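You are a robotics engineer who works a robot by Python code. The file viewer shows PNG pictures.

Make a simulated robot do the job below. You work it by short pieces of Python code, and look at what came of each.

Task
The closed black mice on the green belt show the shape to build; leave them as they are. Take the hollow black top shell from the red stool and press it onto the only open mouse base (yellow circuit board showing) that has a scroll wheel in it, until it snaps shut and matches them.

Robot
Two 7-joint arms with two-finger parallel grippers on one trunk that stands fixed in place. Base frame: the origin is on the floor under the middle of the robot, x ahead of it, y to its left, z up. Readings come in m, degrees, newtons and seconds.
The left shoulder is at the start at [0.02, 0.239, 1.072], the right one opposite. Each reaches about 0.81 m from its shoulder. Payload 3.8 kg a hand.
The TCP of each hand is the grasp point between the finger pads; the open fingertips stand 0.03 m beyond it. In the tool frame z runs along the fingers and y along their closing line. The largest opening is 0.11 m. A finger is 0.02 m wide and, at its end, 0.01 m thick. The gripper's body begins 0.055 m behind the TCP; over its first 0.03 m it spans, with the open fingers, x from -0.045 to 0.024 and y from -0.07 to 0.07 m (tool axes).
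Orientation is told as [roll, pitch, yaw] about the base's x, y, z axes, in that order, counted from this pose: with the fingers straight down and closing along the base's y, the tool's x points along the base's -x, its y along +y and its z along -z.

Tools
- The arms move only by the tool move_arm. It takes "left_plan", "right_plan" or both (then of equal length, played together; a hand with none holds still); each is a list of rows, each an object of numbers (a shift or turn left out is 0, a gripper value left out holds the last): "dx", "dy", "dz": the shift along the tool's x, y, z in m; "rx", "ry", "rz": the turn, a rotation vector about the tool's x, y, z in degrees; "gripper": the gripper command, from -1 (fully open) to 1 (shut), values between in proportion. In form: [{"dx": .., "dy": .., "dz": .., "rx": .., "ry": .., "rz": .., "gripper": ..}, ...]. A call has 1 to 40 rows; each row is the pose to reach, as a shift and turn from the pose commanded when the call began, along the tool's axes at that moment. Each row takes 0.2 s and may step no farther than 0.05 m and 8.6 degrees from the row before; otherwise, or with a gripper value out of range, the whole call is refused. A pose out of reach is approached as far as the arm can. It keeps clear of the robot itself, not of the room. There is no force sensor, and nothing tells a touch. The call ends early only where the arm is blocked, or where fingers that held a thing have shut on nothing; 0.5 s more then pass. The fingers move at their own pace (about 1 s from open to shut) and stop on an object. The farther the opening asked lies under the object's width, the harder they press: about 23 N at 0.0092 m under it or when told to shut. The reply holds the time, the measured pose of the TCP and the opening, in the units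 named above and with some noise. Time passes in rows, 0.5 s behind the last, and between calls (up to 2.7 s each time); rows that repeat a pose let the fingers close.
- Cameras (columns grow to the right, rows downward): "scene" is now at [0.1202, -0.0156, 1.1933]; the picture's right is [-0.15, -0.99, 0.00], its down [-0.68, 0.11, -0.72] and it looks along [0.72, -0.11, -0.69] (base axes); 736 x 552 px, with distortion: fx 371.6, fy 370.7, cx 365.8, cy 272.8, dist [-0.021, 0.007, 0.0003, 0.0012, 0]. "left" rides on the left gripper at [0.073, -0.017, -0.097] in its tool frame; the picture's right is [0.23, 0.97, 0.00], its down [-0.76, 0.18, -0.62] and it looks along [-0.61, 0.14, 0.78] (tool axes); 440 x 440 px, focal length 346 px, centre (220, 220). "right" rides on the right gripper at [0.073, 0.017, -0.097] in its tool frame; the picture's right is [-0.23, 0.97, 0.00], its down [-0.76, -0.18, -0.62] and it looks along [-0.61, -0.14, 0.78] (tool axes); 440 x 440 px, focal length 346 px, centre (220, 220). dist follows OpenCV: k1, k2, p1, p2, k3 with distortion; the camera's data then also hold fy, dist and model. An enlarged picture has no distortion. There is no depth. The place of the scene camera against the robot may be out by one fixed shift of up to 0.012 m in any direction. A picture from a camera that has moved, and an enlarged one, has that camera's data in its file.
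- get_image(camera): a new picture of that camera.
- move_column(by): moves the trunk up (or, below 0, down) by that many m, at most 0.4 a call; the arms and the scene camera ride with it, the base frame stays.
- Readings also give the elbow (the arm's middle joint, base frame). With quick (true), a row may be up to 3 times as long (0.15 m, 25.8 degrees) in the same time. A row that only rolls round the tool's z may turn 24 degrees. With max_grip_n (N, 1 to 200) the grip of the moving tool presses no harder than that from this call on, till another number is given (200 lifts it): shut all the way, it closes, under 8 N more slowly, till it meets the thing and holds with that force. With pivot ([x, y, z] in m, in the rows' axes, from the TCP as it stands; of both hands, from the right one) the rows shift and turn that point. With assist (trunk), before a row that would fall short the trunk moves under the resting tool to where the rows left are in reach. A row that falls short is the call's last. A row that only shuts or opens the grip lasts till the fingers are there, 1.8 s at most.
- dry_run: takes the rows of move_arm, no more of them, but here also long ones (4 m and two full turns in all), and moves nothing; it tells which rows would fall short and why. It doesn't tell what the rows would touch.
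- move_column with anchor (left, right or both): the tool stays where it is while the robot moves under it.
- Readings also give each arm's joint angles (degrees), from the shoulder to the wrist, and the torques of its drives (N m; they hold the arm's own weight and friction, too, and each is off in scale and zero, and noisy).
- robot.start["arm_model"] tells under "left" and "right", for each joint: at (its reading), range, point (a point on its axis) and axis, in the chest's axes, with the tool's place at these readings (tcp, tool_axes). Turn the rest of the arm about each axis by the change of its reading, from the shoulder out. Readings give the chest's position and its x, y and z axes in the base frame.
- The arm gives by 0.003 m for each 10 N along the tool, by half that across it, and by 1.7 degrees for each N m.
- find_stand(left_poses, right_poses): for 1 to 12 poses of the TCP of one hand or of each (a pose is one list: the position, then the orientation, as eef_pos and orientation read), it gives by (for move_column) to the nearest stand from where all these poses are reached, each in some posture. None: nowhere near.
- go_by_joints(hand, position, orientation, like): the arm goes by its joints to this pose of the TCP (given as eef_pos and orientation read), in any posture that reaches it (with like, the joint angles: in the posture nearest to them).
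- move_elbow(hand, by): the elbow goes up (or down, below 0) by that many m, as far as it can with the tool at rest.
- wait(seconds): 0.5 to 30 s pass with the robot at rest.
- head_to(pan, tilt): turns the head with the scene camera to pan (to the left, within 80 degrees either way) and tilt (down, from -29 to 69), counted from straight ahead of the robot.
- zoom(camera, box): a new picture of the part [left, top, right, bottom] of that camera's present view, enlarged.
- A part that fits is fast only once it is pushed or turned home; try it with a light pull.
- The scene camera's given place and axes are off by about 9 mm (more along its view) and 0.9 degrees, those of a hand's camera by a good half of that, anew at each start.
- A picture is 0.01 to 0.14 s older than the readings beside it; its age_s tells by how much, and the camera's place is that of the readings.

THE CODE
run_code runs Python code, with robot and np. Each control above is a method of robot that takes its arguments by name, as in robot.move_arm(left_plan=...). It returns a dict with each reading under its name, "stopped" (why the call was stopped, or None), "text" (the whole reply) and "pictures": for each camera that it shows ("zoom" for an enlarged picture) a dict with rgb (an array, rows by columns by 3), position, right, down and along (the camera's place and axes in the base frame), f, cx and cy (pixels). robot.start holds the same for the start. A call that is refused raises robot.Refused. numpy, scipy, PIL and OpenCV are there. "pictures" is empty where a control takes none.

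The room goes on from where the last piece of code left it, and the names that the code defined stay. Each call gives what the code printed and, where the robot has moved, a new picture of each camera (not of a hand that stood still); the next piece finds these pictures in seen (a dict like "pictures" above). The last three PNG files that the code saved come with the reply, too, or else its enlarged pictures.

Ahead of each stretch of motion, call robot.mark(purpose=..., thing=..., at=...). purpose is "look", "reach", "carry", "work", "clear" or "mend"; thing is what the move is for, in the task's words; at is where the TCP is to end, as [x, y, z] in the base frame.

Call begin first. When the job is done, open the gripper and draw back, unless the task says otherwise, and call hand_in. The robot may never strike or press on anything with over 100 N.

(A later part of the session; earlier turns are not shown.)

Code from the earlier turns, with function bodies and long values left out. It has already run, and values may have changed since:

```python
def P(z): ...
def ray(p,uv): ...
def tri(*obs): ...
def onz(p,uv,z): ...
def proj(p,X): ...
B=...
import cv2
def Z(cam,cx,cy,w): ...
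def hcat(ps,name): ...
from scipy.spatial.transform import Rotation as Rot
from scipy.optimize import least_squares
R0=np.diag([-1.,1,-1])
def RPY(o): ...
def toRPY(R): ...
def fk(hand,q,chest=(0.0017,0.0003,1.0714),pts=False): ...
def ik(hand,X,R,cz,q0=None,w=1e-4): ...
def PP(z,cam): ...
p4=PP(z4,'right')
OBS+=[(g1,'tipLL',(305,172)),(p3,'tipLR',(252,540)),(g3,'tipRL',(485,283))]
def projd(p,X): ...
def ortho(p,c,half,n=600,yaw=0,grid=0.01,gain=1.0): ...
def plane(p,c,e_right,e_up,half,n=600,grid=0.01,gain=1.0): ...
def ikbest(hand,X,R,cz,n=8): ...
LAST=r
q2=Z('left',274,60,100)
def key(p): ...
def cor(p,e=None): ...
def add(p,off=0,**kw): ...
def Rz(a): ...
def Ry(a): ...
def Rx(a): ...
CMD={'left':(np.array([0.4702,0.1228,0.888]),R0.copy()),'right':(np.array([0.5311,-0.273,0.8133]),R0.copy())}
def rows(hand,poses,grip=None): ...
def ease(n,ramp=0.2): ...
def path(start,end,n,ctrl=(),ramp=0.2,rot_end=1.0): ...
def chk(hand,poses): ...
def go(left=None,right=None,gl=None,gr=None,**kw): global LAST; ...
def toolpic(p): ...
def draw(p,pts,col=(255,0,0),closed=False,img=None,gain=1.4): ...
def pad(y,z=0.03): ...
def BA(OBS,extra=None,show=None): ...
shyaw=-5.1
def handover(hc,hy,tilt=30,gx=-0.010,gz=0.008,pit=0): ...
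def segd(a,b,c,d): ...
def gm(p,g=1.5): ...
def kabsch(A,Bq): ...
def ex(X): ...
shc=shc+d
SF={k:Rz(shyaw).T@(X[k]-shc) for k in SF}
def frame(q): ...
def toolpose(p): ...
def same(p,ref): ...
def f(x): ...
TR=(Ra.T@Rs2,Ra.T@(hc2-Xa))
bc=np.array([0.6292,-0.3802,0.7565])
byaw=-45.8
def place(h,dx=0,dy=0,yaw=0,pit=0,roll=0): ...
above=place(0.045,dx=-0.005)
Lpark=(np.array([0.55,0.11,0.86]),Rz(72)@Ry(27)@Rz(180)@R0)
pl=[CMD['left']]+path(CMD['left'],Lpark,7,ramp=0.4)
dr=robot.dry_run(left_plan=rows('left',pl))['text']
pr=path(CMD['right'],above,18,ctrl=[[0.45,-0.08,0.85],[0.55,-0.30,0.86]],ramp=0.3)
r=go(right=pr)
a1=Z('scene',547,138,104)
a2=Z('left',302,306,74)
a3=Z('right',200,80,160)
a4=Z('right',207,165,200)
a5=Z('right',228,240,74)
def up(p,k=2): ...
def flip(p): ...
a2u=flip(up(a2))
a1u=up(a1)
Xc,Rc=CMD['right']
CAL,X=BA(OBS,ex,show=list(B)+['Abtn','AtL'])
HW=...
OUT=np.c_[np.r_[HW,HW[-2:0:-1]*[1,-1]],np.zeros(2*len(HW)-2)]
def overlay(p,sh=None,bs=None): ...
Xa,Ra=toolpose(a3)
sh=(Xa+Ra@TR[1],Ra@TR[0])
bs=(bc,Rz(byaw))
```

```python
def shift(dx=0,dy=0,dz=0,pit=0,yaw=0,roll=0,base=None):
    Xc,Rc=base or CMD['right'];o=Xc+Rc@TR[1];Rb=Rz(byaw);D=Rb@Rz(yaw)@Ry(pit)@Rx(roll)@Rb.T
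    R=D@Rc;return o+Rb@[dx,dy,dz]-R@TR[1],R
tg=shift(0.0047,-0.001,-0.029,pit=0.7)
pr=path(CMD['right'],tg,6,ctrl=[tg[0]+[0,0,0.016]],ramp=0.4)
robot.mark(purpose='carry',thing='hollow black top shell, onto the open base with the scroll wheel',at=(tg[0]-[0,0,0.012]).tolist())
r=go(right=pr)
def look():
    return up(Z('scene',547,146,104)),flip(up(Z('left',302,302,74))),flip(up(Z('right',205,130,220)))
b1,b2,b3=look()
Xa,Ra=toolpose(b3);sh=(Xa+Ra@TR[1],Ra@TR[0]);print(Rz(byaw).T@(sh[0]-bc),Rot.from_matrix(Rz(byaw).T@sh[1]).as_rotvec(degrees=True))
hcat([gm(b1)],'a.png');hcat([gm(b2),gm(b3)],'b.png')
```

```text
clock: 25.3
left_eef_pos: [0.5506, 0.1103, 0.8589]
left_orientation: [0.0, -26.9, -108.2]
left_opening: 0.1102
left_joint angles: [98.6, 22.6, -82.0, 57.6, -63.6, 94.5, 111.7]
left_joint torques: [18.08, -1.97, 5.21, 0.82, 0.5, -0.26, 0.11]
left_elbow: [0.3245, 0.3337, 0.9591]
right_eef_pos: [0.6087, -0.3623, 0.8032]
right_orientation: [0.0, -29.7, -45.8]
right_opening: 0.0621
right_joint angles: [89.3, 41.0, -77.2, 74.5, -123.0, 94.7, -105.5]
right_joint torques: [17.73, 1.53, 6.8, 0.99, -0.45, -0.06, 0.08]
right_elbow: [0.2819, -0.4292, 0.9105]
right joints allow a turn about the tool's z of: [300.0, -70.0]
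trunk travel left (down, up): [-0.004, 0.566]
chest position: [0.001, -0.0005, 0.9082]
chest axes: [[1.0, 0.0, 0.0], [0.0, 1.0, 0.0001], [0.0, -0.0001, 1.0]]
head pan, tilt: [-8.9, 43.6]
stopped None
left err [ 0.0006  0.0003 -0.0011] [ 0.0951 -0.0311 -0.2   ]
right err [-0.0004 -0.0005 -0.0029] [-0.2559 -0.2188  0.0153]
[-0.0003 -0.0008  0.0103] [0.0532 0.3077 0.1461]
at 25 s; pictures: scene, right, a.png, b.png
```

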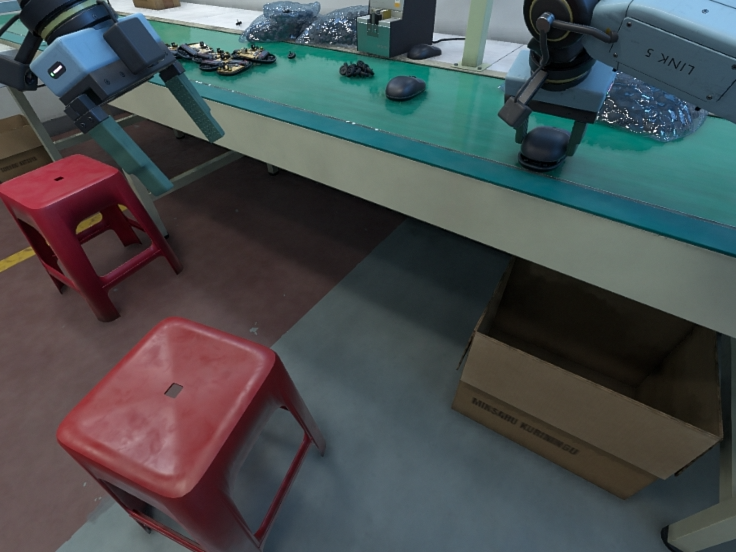

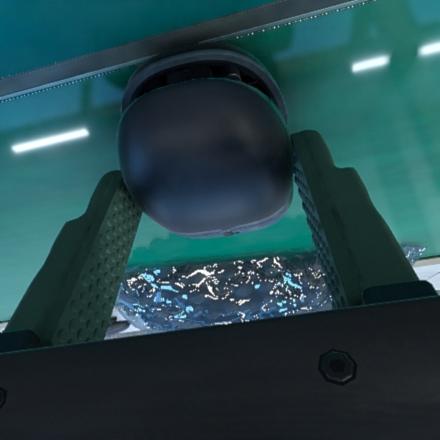

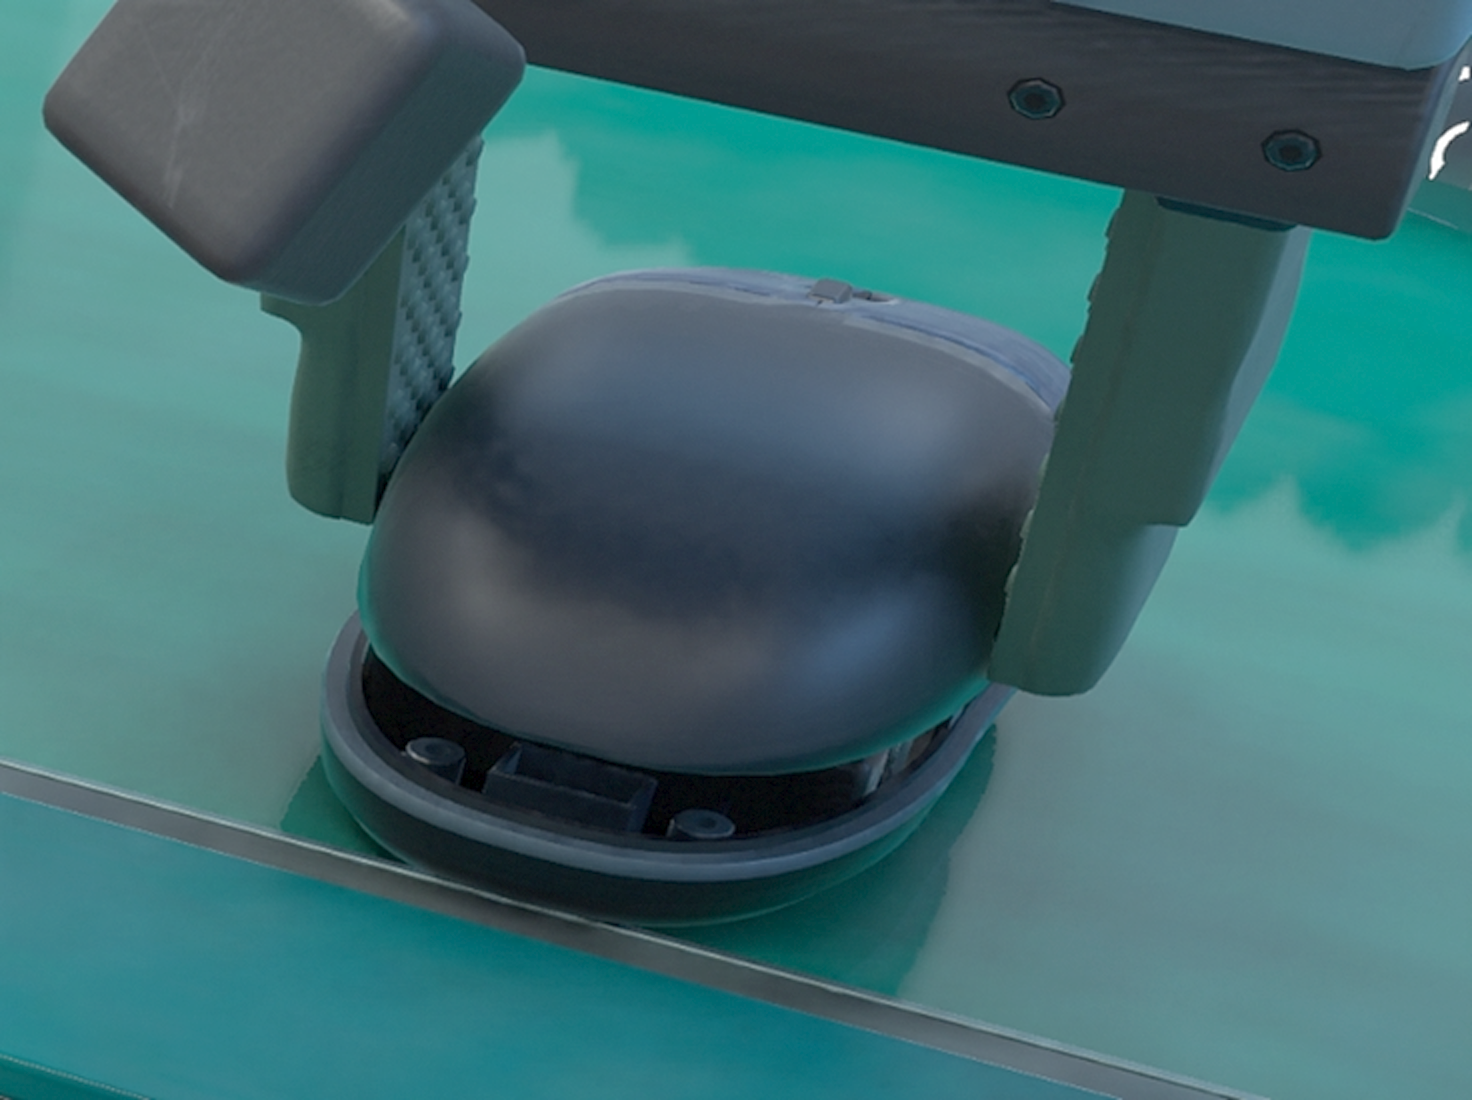

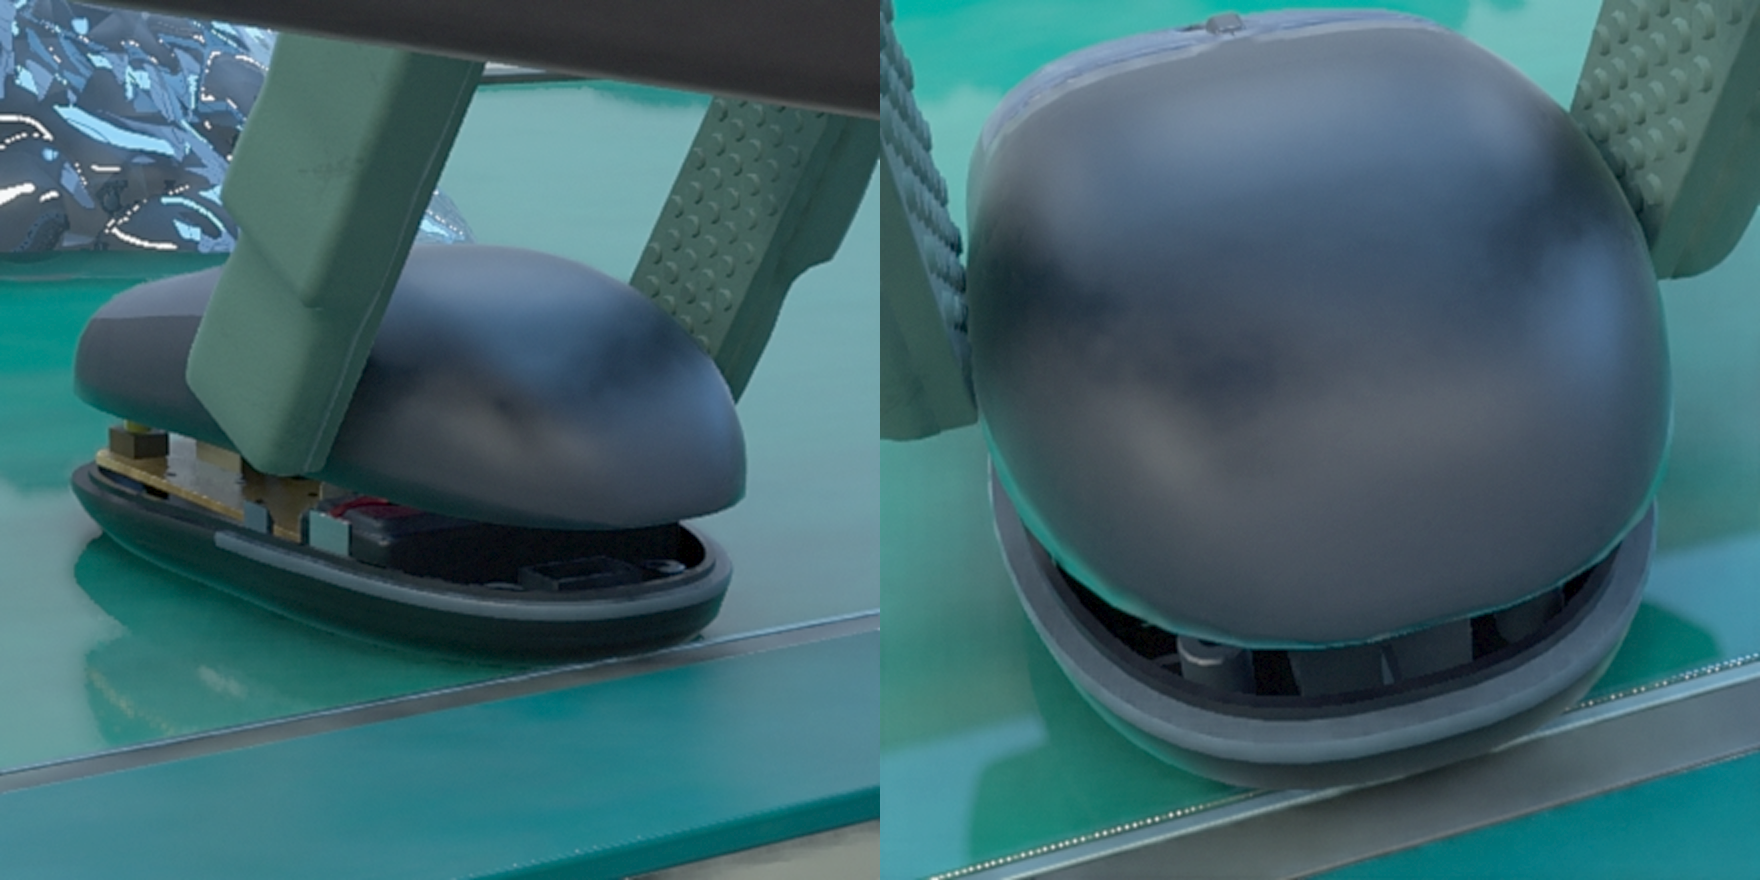

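```python
def disp(b1,b2,btn,tL):
    def f(dd): return np.r_[proj(cor(same(b1,a1u)),X['Abtn']+dd)-btn,proj(cor(same(b2,a2u)),X['AtL']+dd)-tL]
    s=least_squares(f,np.zeros(3),x_scale=.01);return s.x,s.fun
print(proj(cor(same(b1,a1u)),X['pL']),proj(cor(same(b2,a2u)),X['pR']))
dd,res=disp(b1,b2,(832,287),(321,472));print(Rz(byaw).T@dd,res)
Xa0,Ra0=toolpose(a3);Xa,Ra=toolpose(b3);o=Xa0+Ra0@TR[1]+dd;print(Rz(byaw).T@(o-bc))
bs=(bc+Rz(byaw)@[-0.0004,-0.0004,0.002],Rz(byaw))
sh=(bs[0]+[0,0,0.0115-0.0035],Rz(byaw))
hcat([overlay(same(b1,a1u),sh,bs)],'a.png');hcat([overlay(same(b2,a2u),sh,bs),overlay(b3,sh,bs)],'b.png')
```

```text
[437.1344 749.678 ] [661.772 563.451]
[ 0.0034 -0.0013 -0.0293] [ 0.0218 -0.1476  0.0416  0.194 ]
[-0.0007 -0.0005  0.0104]
at 25 s; pictures: a.png, b.png
```

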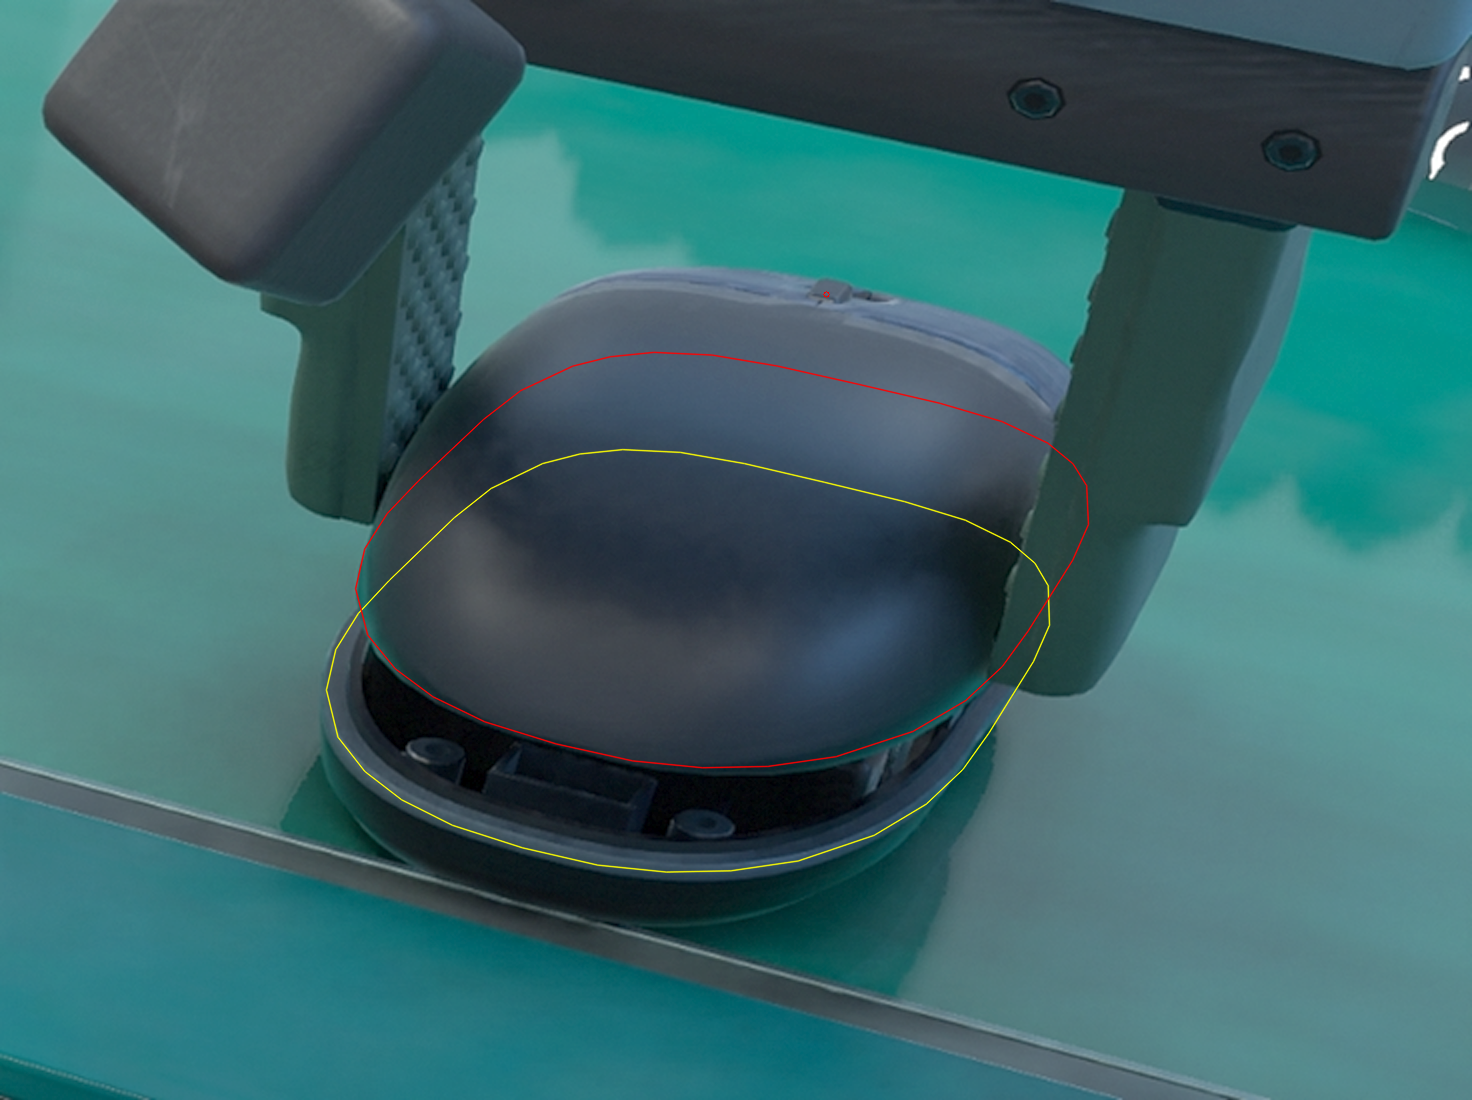

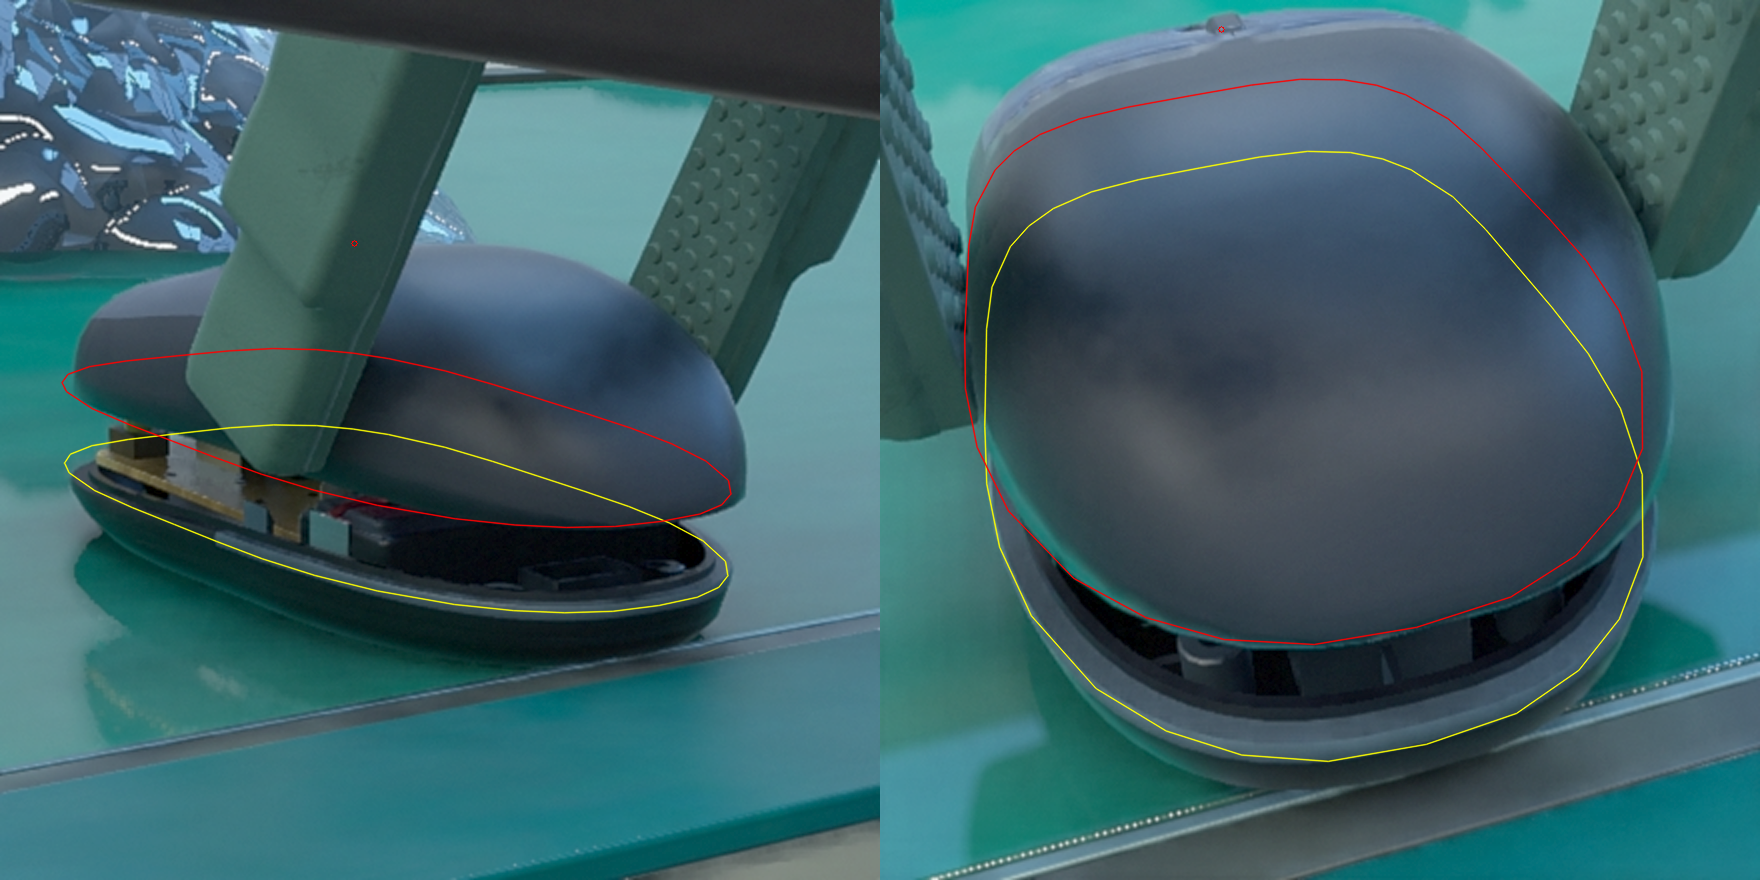

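```python
C0=CMD['right'];tq0=np.array(LAST['right_joint torques'])
def down(z):
    over=max(0,z-0.0115);k=min(1,z/0.003)
    return shift(0.001*k+0.25*over,0.0007*k,-z,pit=0.3*k,base=C0)
pr=[down(z) for z in (0.0015,0.004,0.0065,0.009,0.011,0.013,0.0145,0.0155)]
robot.mark(purpose='work',thing='press the top shell onto the open base with the scroll wheel',at=pr[-1][0].tolist())
r=go(right=pr)
print(np.array(r['right_joint torques'])-tq0)
c1,c2,c3=look()
hcat([gm(c1)],'a.png');hcat([gm(c2),gm(c3)],'b.png')
```

```text
clock: 27.2
left_eef_pos: [0.5502, 0.1106, 0.8596]
left_orientation: [0.1, -26.9, -108.2]
left_opening: 0.1102
left_joint angles: [98.6, 22.6, -82.0, 57.6, -63.7, 94.5, 111.7]
left_joint torques: [18.07, -1.76, 5.52, 0.65, 0.45, -0.15, 0.14]
left_elbow: [0.3245, 0.3337, 0.9591]
right_eef_pos: [0.6104, -0.3623, 0.7939]
right_orientation: [0.1, -29.1, -45.8]
right_opening: 0.0621
right_joint angles: [88.3, 40.8, -77.3, 73.4, -122.9, 93.5, -105.7]
right_joint torques: [14.11, 2.38, 5.75, 1.03, -0.31, -0.23, 0.18]
right_elbow: [0.2848, -0.4269, 0.906]
right joints allow a turn about the tool's z of: [300.0, -70.0]
trunk travel left (down, up): [-0.004, 0.566]
chest position: [0.0004, -0.0002, 0.9082]
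chest axes: [[1.0, 0.0, 0.0007], [0.0, 1.0, -0.0004], [-0.0007, 0.0004, 1.0]]
head pan, tilt: [-8.9, 43.6]
stopped None
left err [ 0.0002  0.0006 -0.0004] [ 0.0674 -0.1158 -0.1547]
right err [-0.0007  0.0005  0.0032] [ 0.0201 -0.0724  0.0641]
[-3.62  0.85 -1.05  0.04  0.14 -0.17  0.1 ]
at 27 s; pictures: scene, right, a.png, b.png
```

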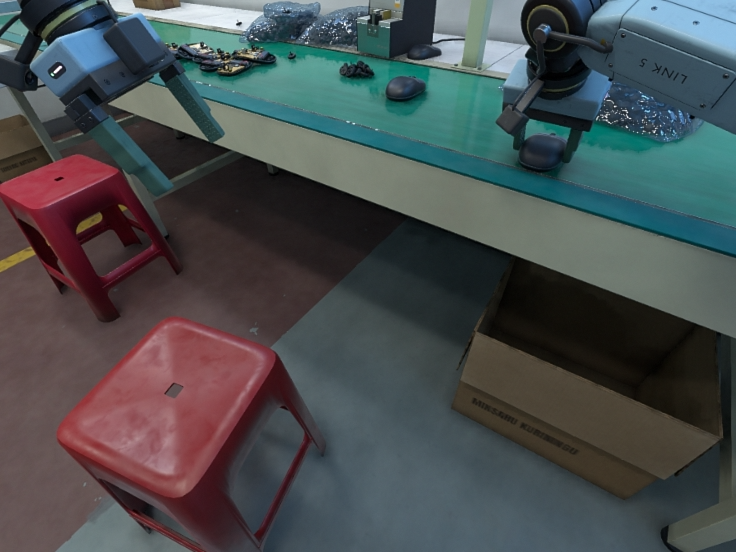

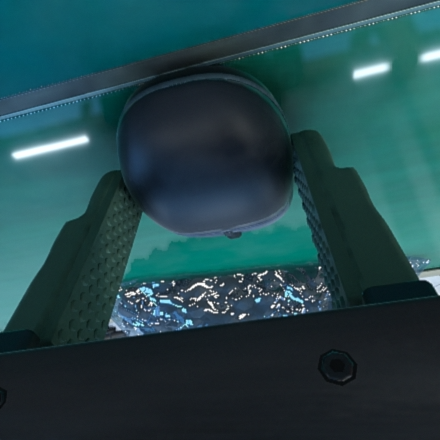

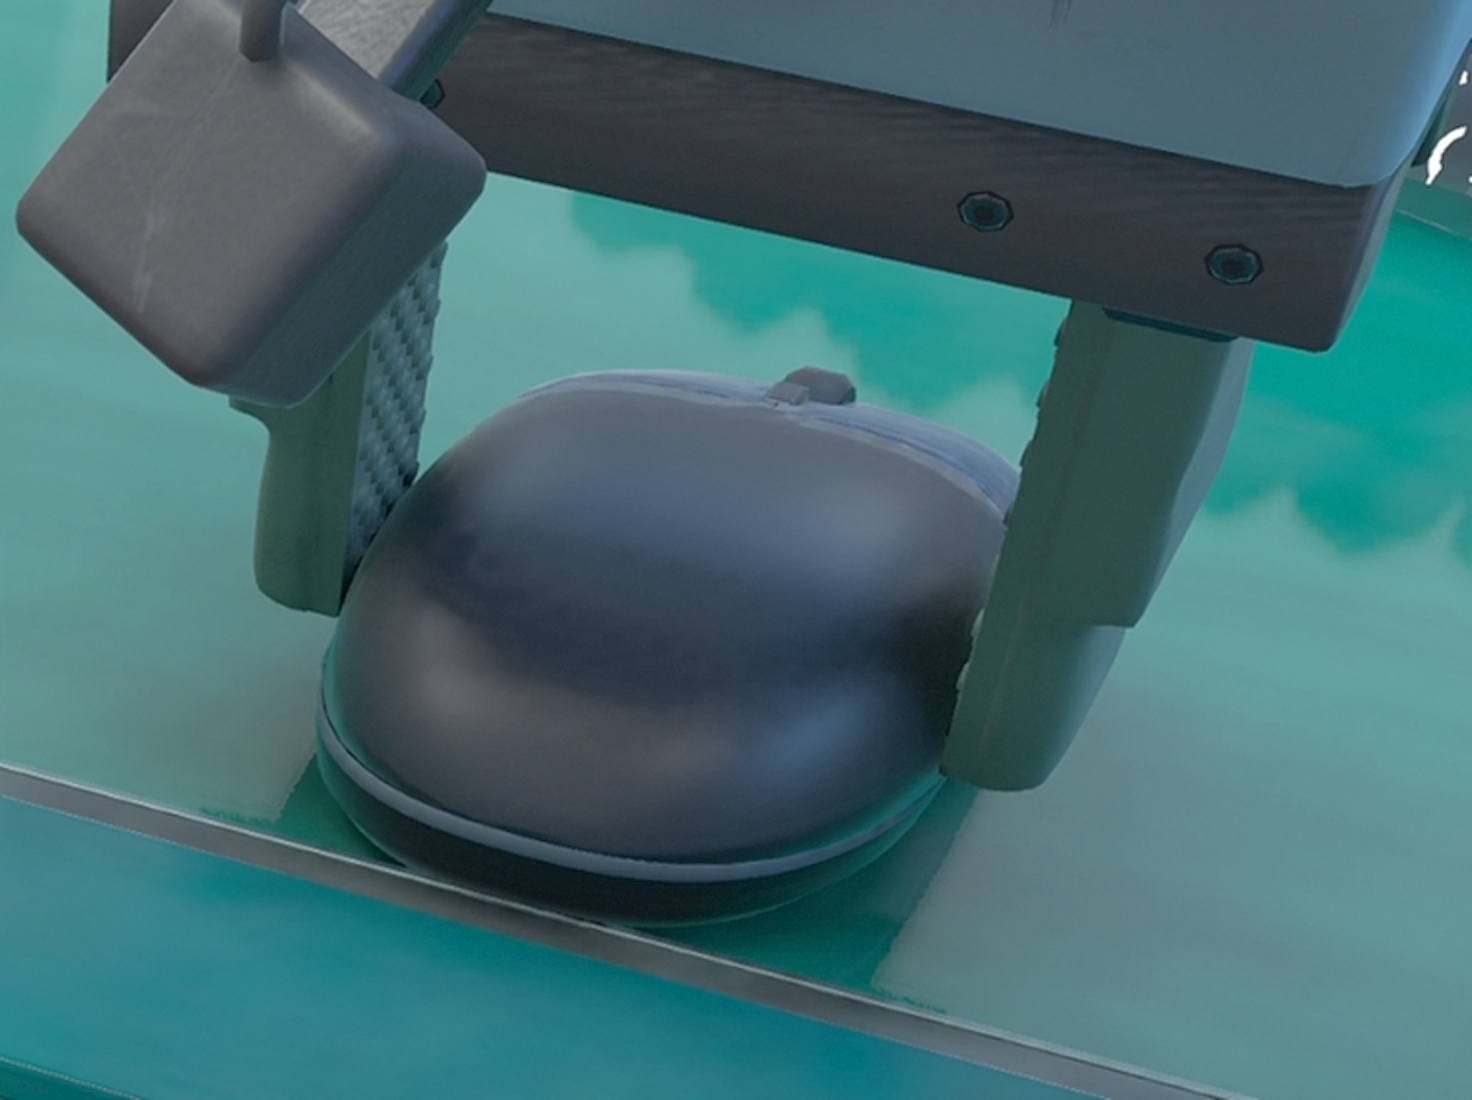

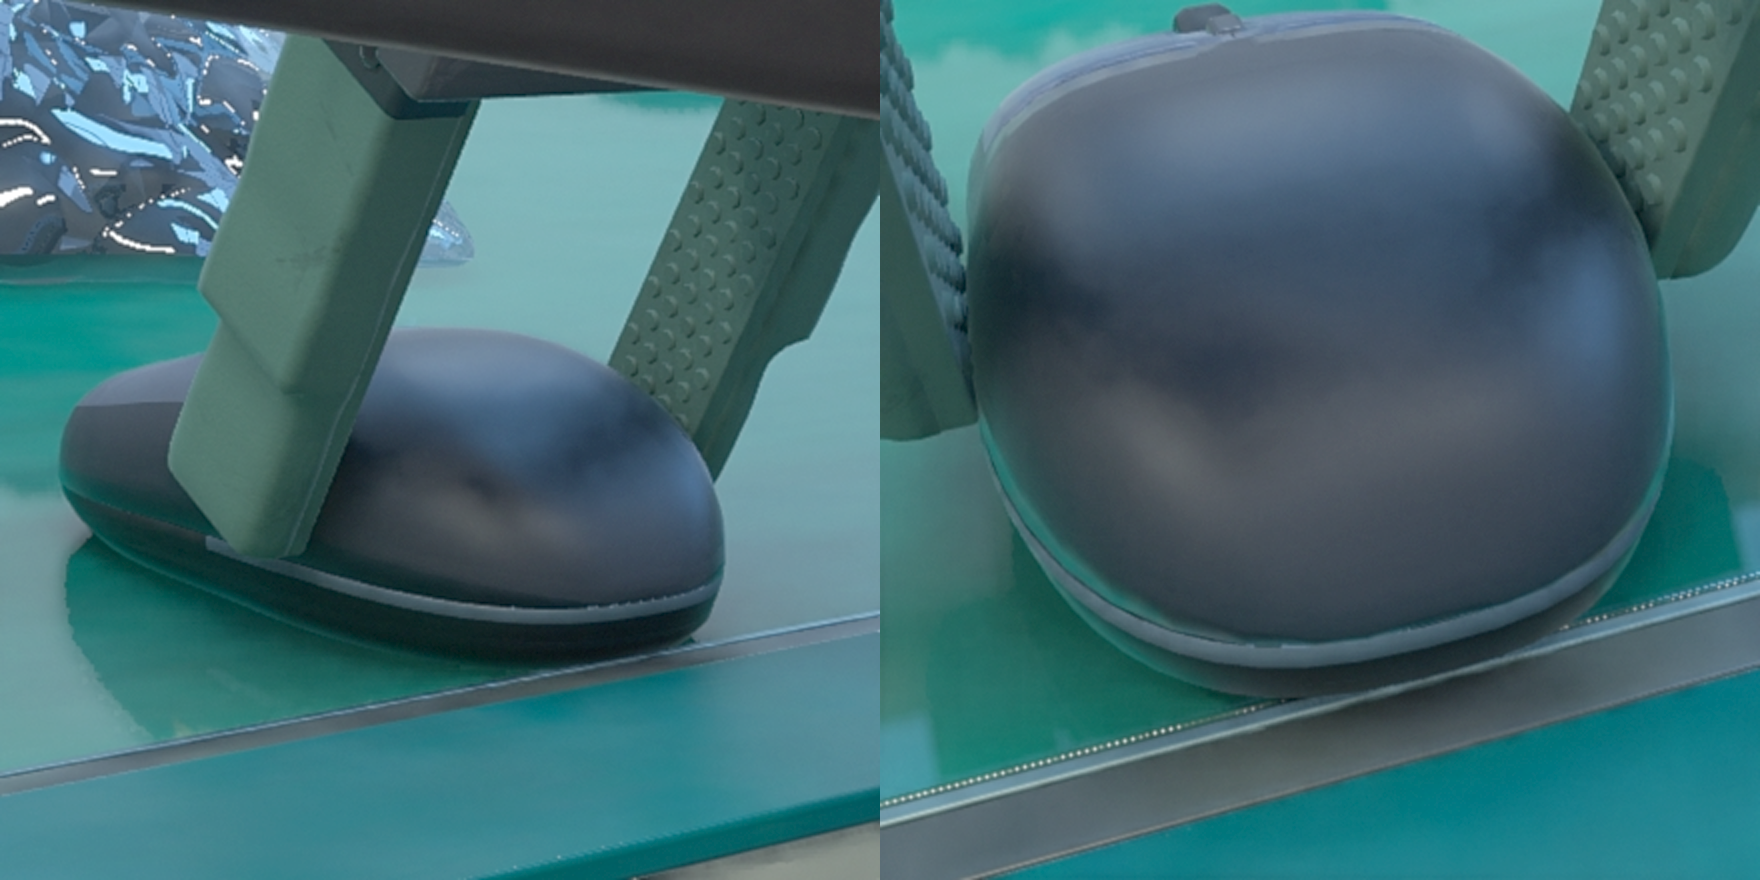

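```python
C1=CMD['right']
pr=[shift(0.12*z,0,-z,base=C1) for z in (0.0015,0.003,0.0045)]
robot.mark(purpose='work',thing='press the top shell home on the base',at=pr[-1][0].tolist())
r=go(right=pr)
print(np.array(r['right_joint torques'])-tq0)
d1,d2,d3=look()
hcat([gm(d1)],'a.png');hcat([gm(d2),gm(d3)],'b.png')
```

```text
clock: 28.0
left_eef_pos: [0.5499, 0.1107, 0.8598]
left_orientation: [0.1, -26.9, -108.2]
left_opening: 0.1102
left_joint angles: [98.6, 22.6, -82.0, 57.6, -63.7, 94.5, 111.7]
left_joint torques: [18.24, -1.56, 5.17, 0.36, 0.49, -0.23, 0.16]
left_elbow: [0.3245, 0.3337, 0.9591]
right_eef_pos: [0.6105, -0.3623, 0.7938]
right_orientation: [0.2, -29.2, -45.9]
right_opening: 0.0621
right_joint angles: [88.2, 40.8, -77.4, 73.5, -123.1, 93.3, -105.6]
right_joint torques: [9.94, 1.79, 2.74, 0.54, 0.3, -0.2, 0.22]
right_elbow: [0.2848, -0.4283, 0.9053]
right joints allow a turn about the tool's z of: [300.0, -70.0]
trunk travel left (down, up): [-0.004, 0.566]
chest position: [-0.0006, 0.0005, 0.907]
chest axes: [[1.0, 0.0, 0.0012], [0.0, 1.0, -0.0006], [-0.0012, 0.0006, 1.0]]
head pan, tilt: [-8.9, 43.6]
stopped None
left err [-0.0001  0.0007 -0.0002] [ 0.0674 -0.1158 -0.1547]
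right err [-0.001   0.0009  0.0076] [ 0.0091 -0.2047  0.0128]
[-7.79  0.26 -4.06 -0.45  0.75 -0.14  0.14]
at 28 s; pictures: scene, a.png, b.png
```

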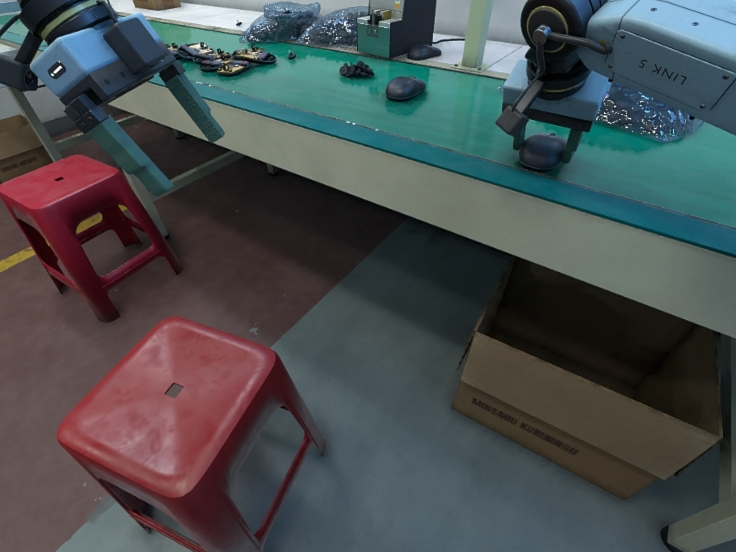

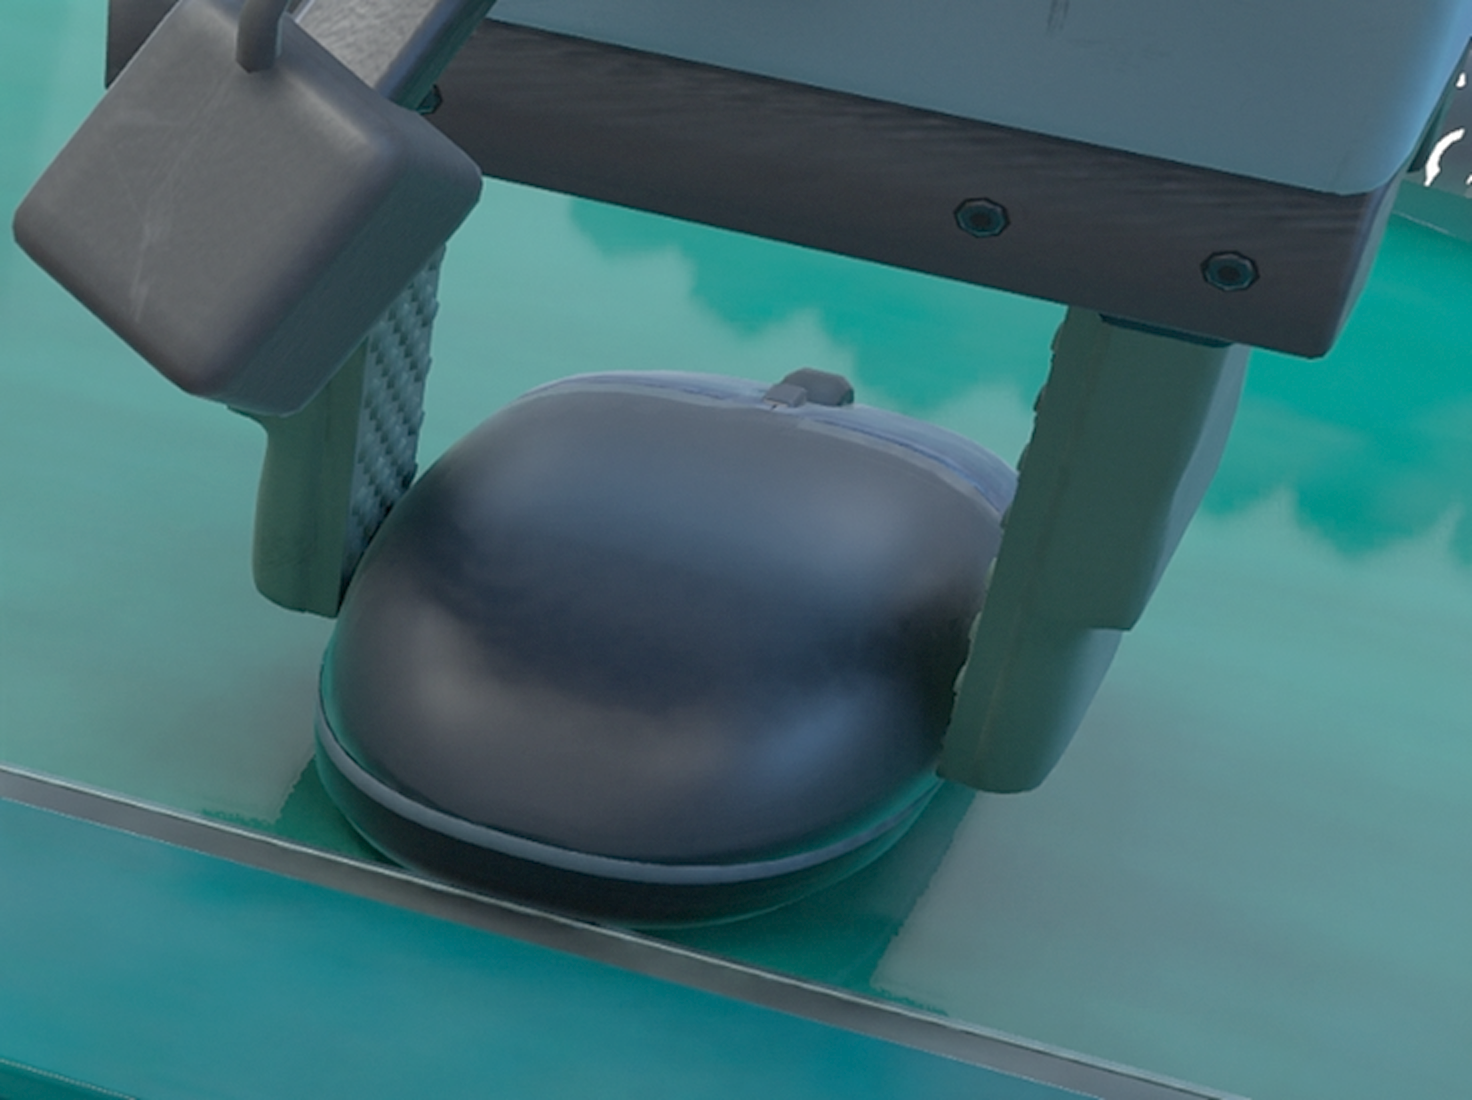

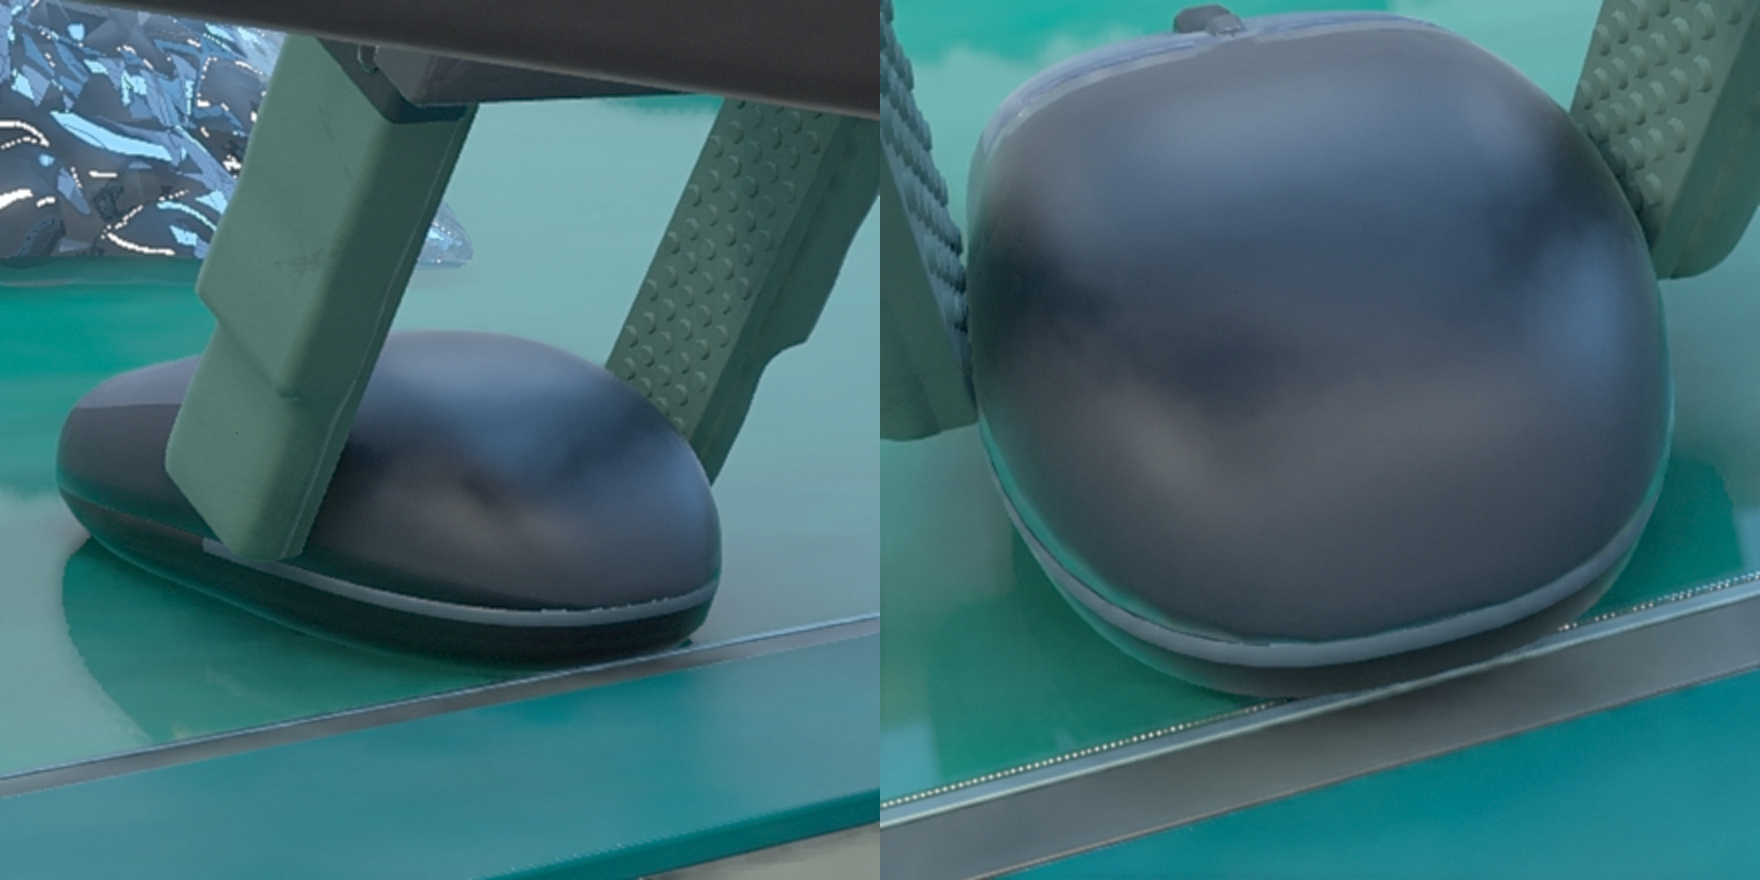

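```python
seat=shift(0.0016,0.0009,-0.0112,pit=0.3,base=C0)
tg=shift(0,0,0.0065,base=seat)
robot.mark(purpose='work',thing='light pull on the top shell, to check that it has snapped',at=tg[0].tolist())
r=go(right=path(CMD['right'],tg,4,ramp=0.3))
print(np.array(r['right_joint torques'])-tq0)
e1,e2,e3=look()
hcat([gm(e1)],'a.png');hcat([gm(e2),gm(e3)],'b.png')
```

```text
clock: 29.3
left_eef_pos: [0.5503, 0.1098, 0.8585]
left_orientation: [0.0, -26.9, -108.2]
left_opening: 0.1102
left_joint angles: [98.6, 22.6, -82.0, 57.6, -63.6, 94.5, 111.7]
left_joint torques: [18.22, -1.6, 5.28, 0.77, 0.51, -0.28, 0.15]
left_elbow: [0.3245, 0.3337, 0.9591]
right_eef_pos: [0.6107, -0.3624, 0.801]
right_orientation: [0.1, -29.0, -45.8]
right_opening: 0.0621
right_joint angles: [89.1, 40.7, -77.2, 73.3, -122.5, 94.2, -106.1]
right_joint torques: [18.65, 2.03, 7.24, 1.89, -0.44, 0.03, 0.1]
right_elbow: [0.2823, -0.4319, 0.9078]
right joints allow a turn about the tool's z of: [300.0, -70.0]
trunk travel left (down, up): [-0.004, 0.566]
chest position: [0.0002, -0.0001, 0.9071]
chest axes: [[1.0, 0.0, 0.0], [0.0, 1.0, 0.0], [0.0, 0.0, 1.0]]
head pan, tilt: [-8.9, 43.6]
stopped None
left err [ 0.0003 -0.0002 -0.0015] [ 0.0951 -0.0311 -0.2   ]
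right err [-0.0003  0.     -0.0005] [ 0.0919 -0.0027  0.064 ]
[0.92 0.5  0.44 0.9  0.01 0.09 0.02]
at 29 s; pictures: scene, right, a.png, b.png
```

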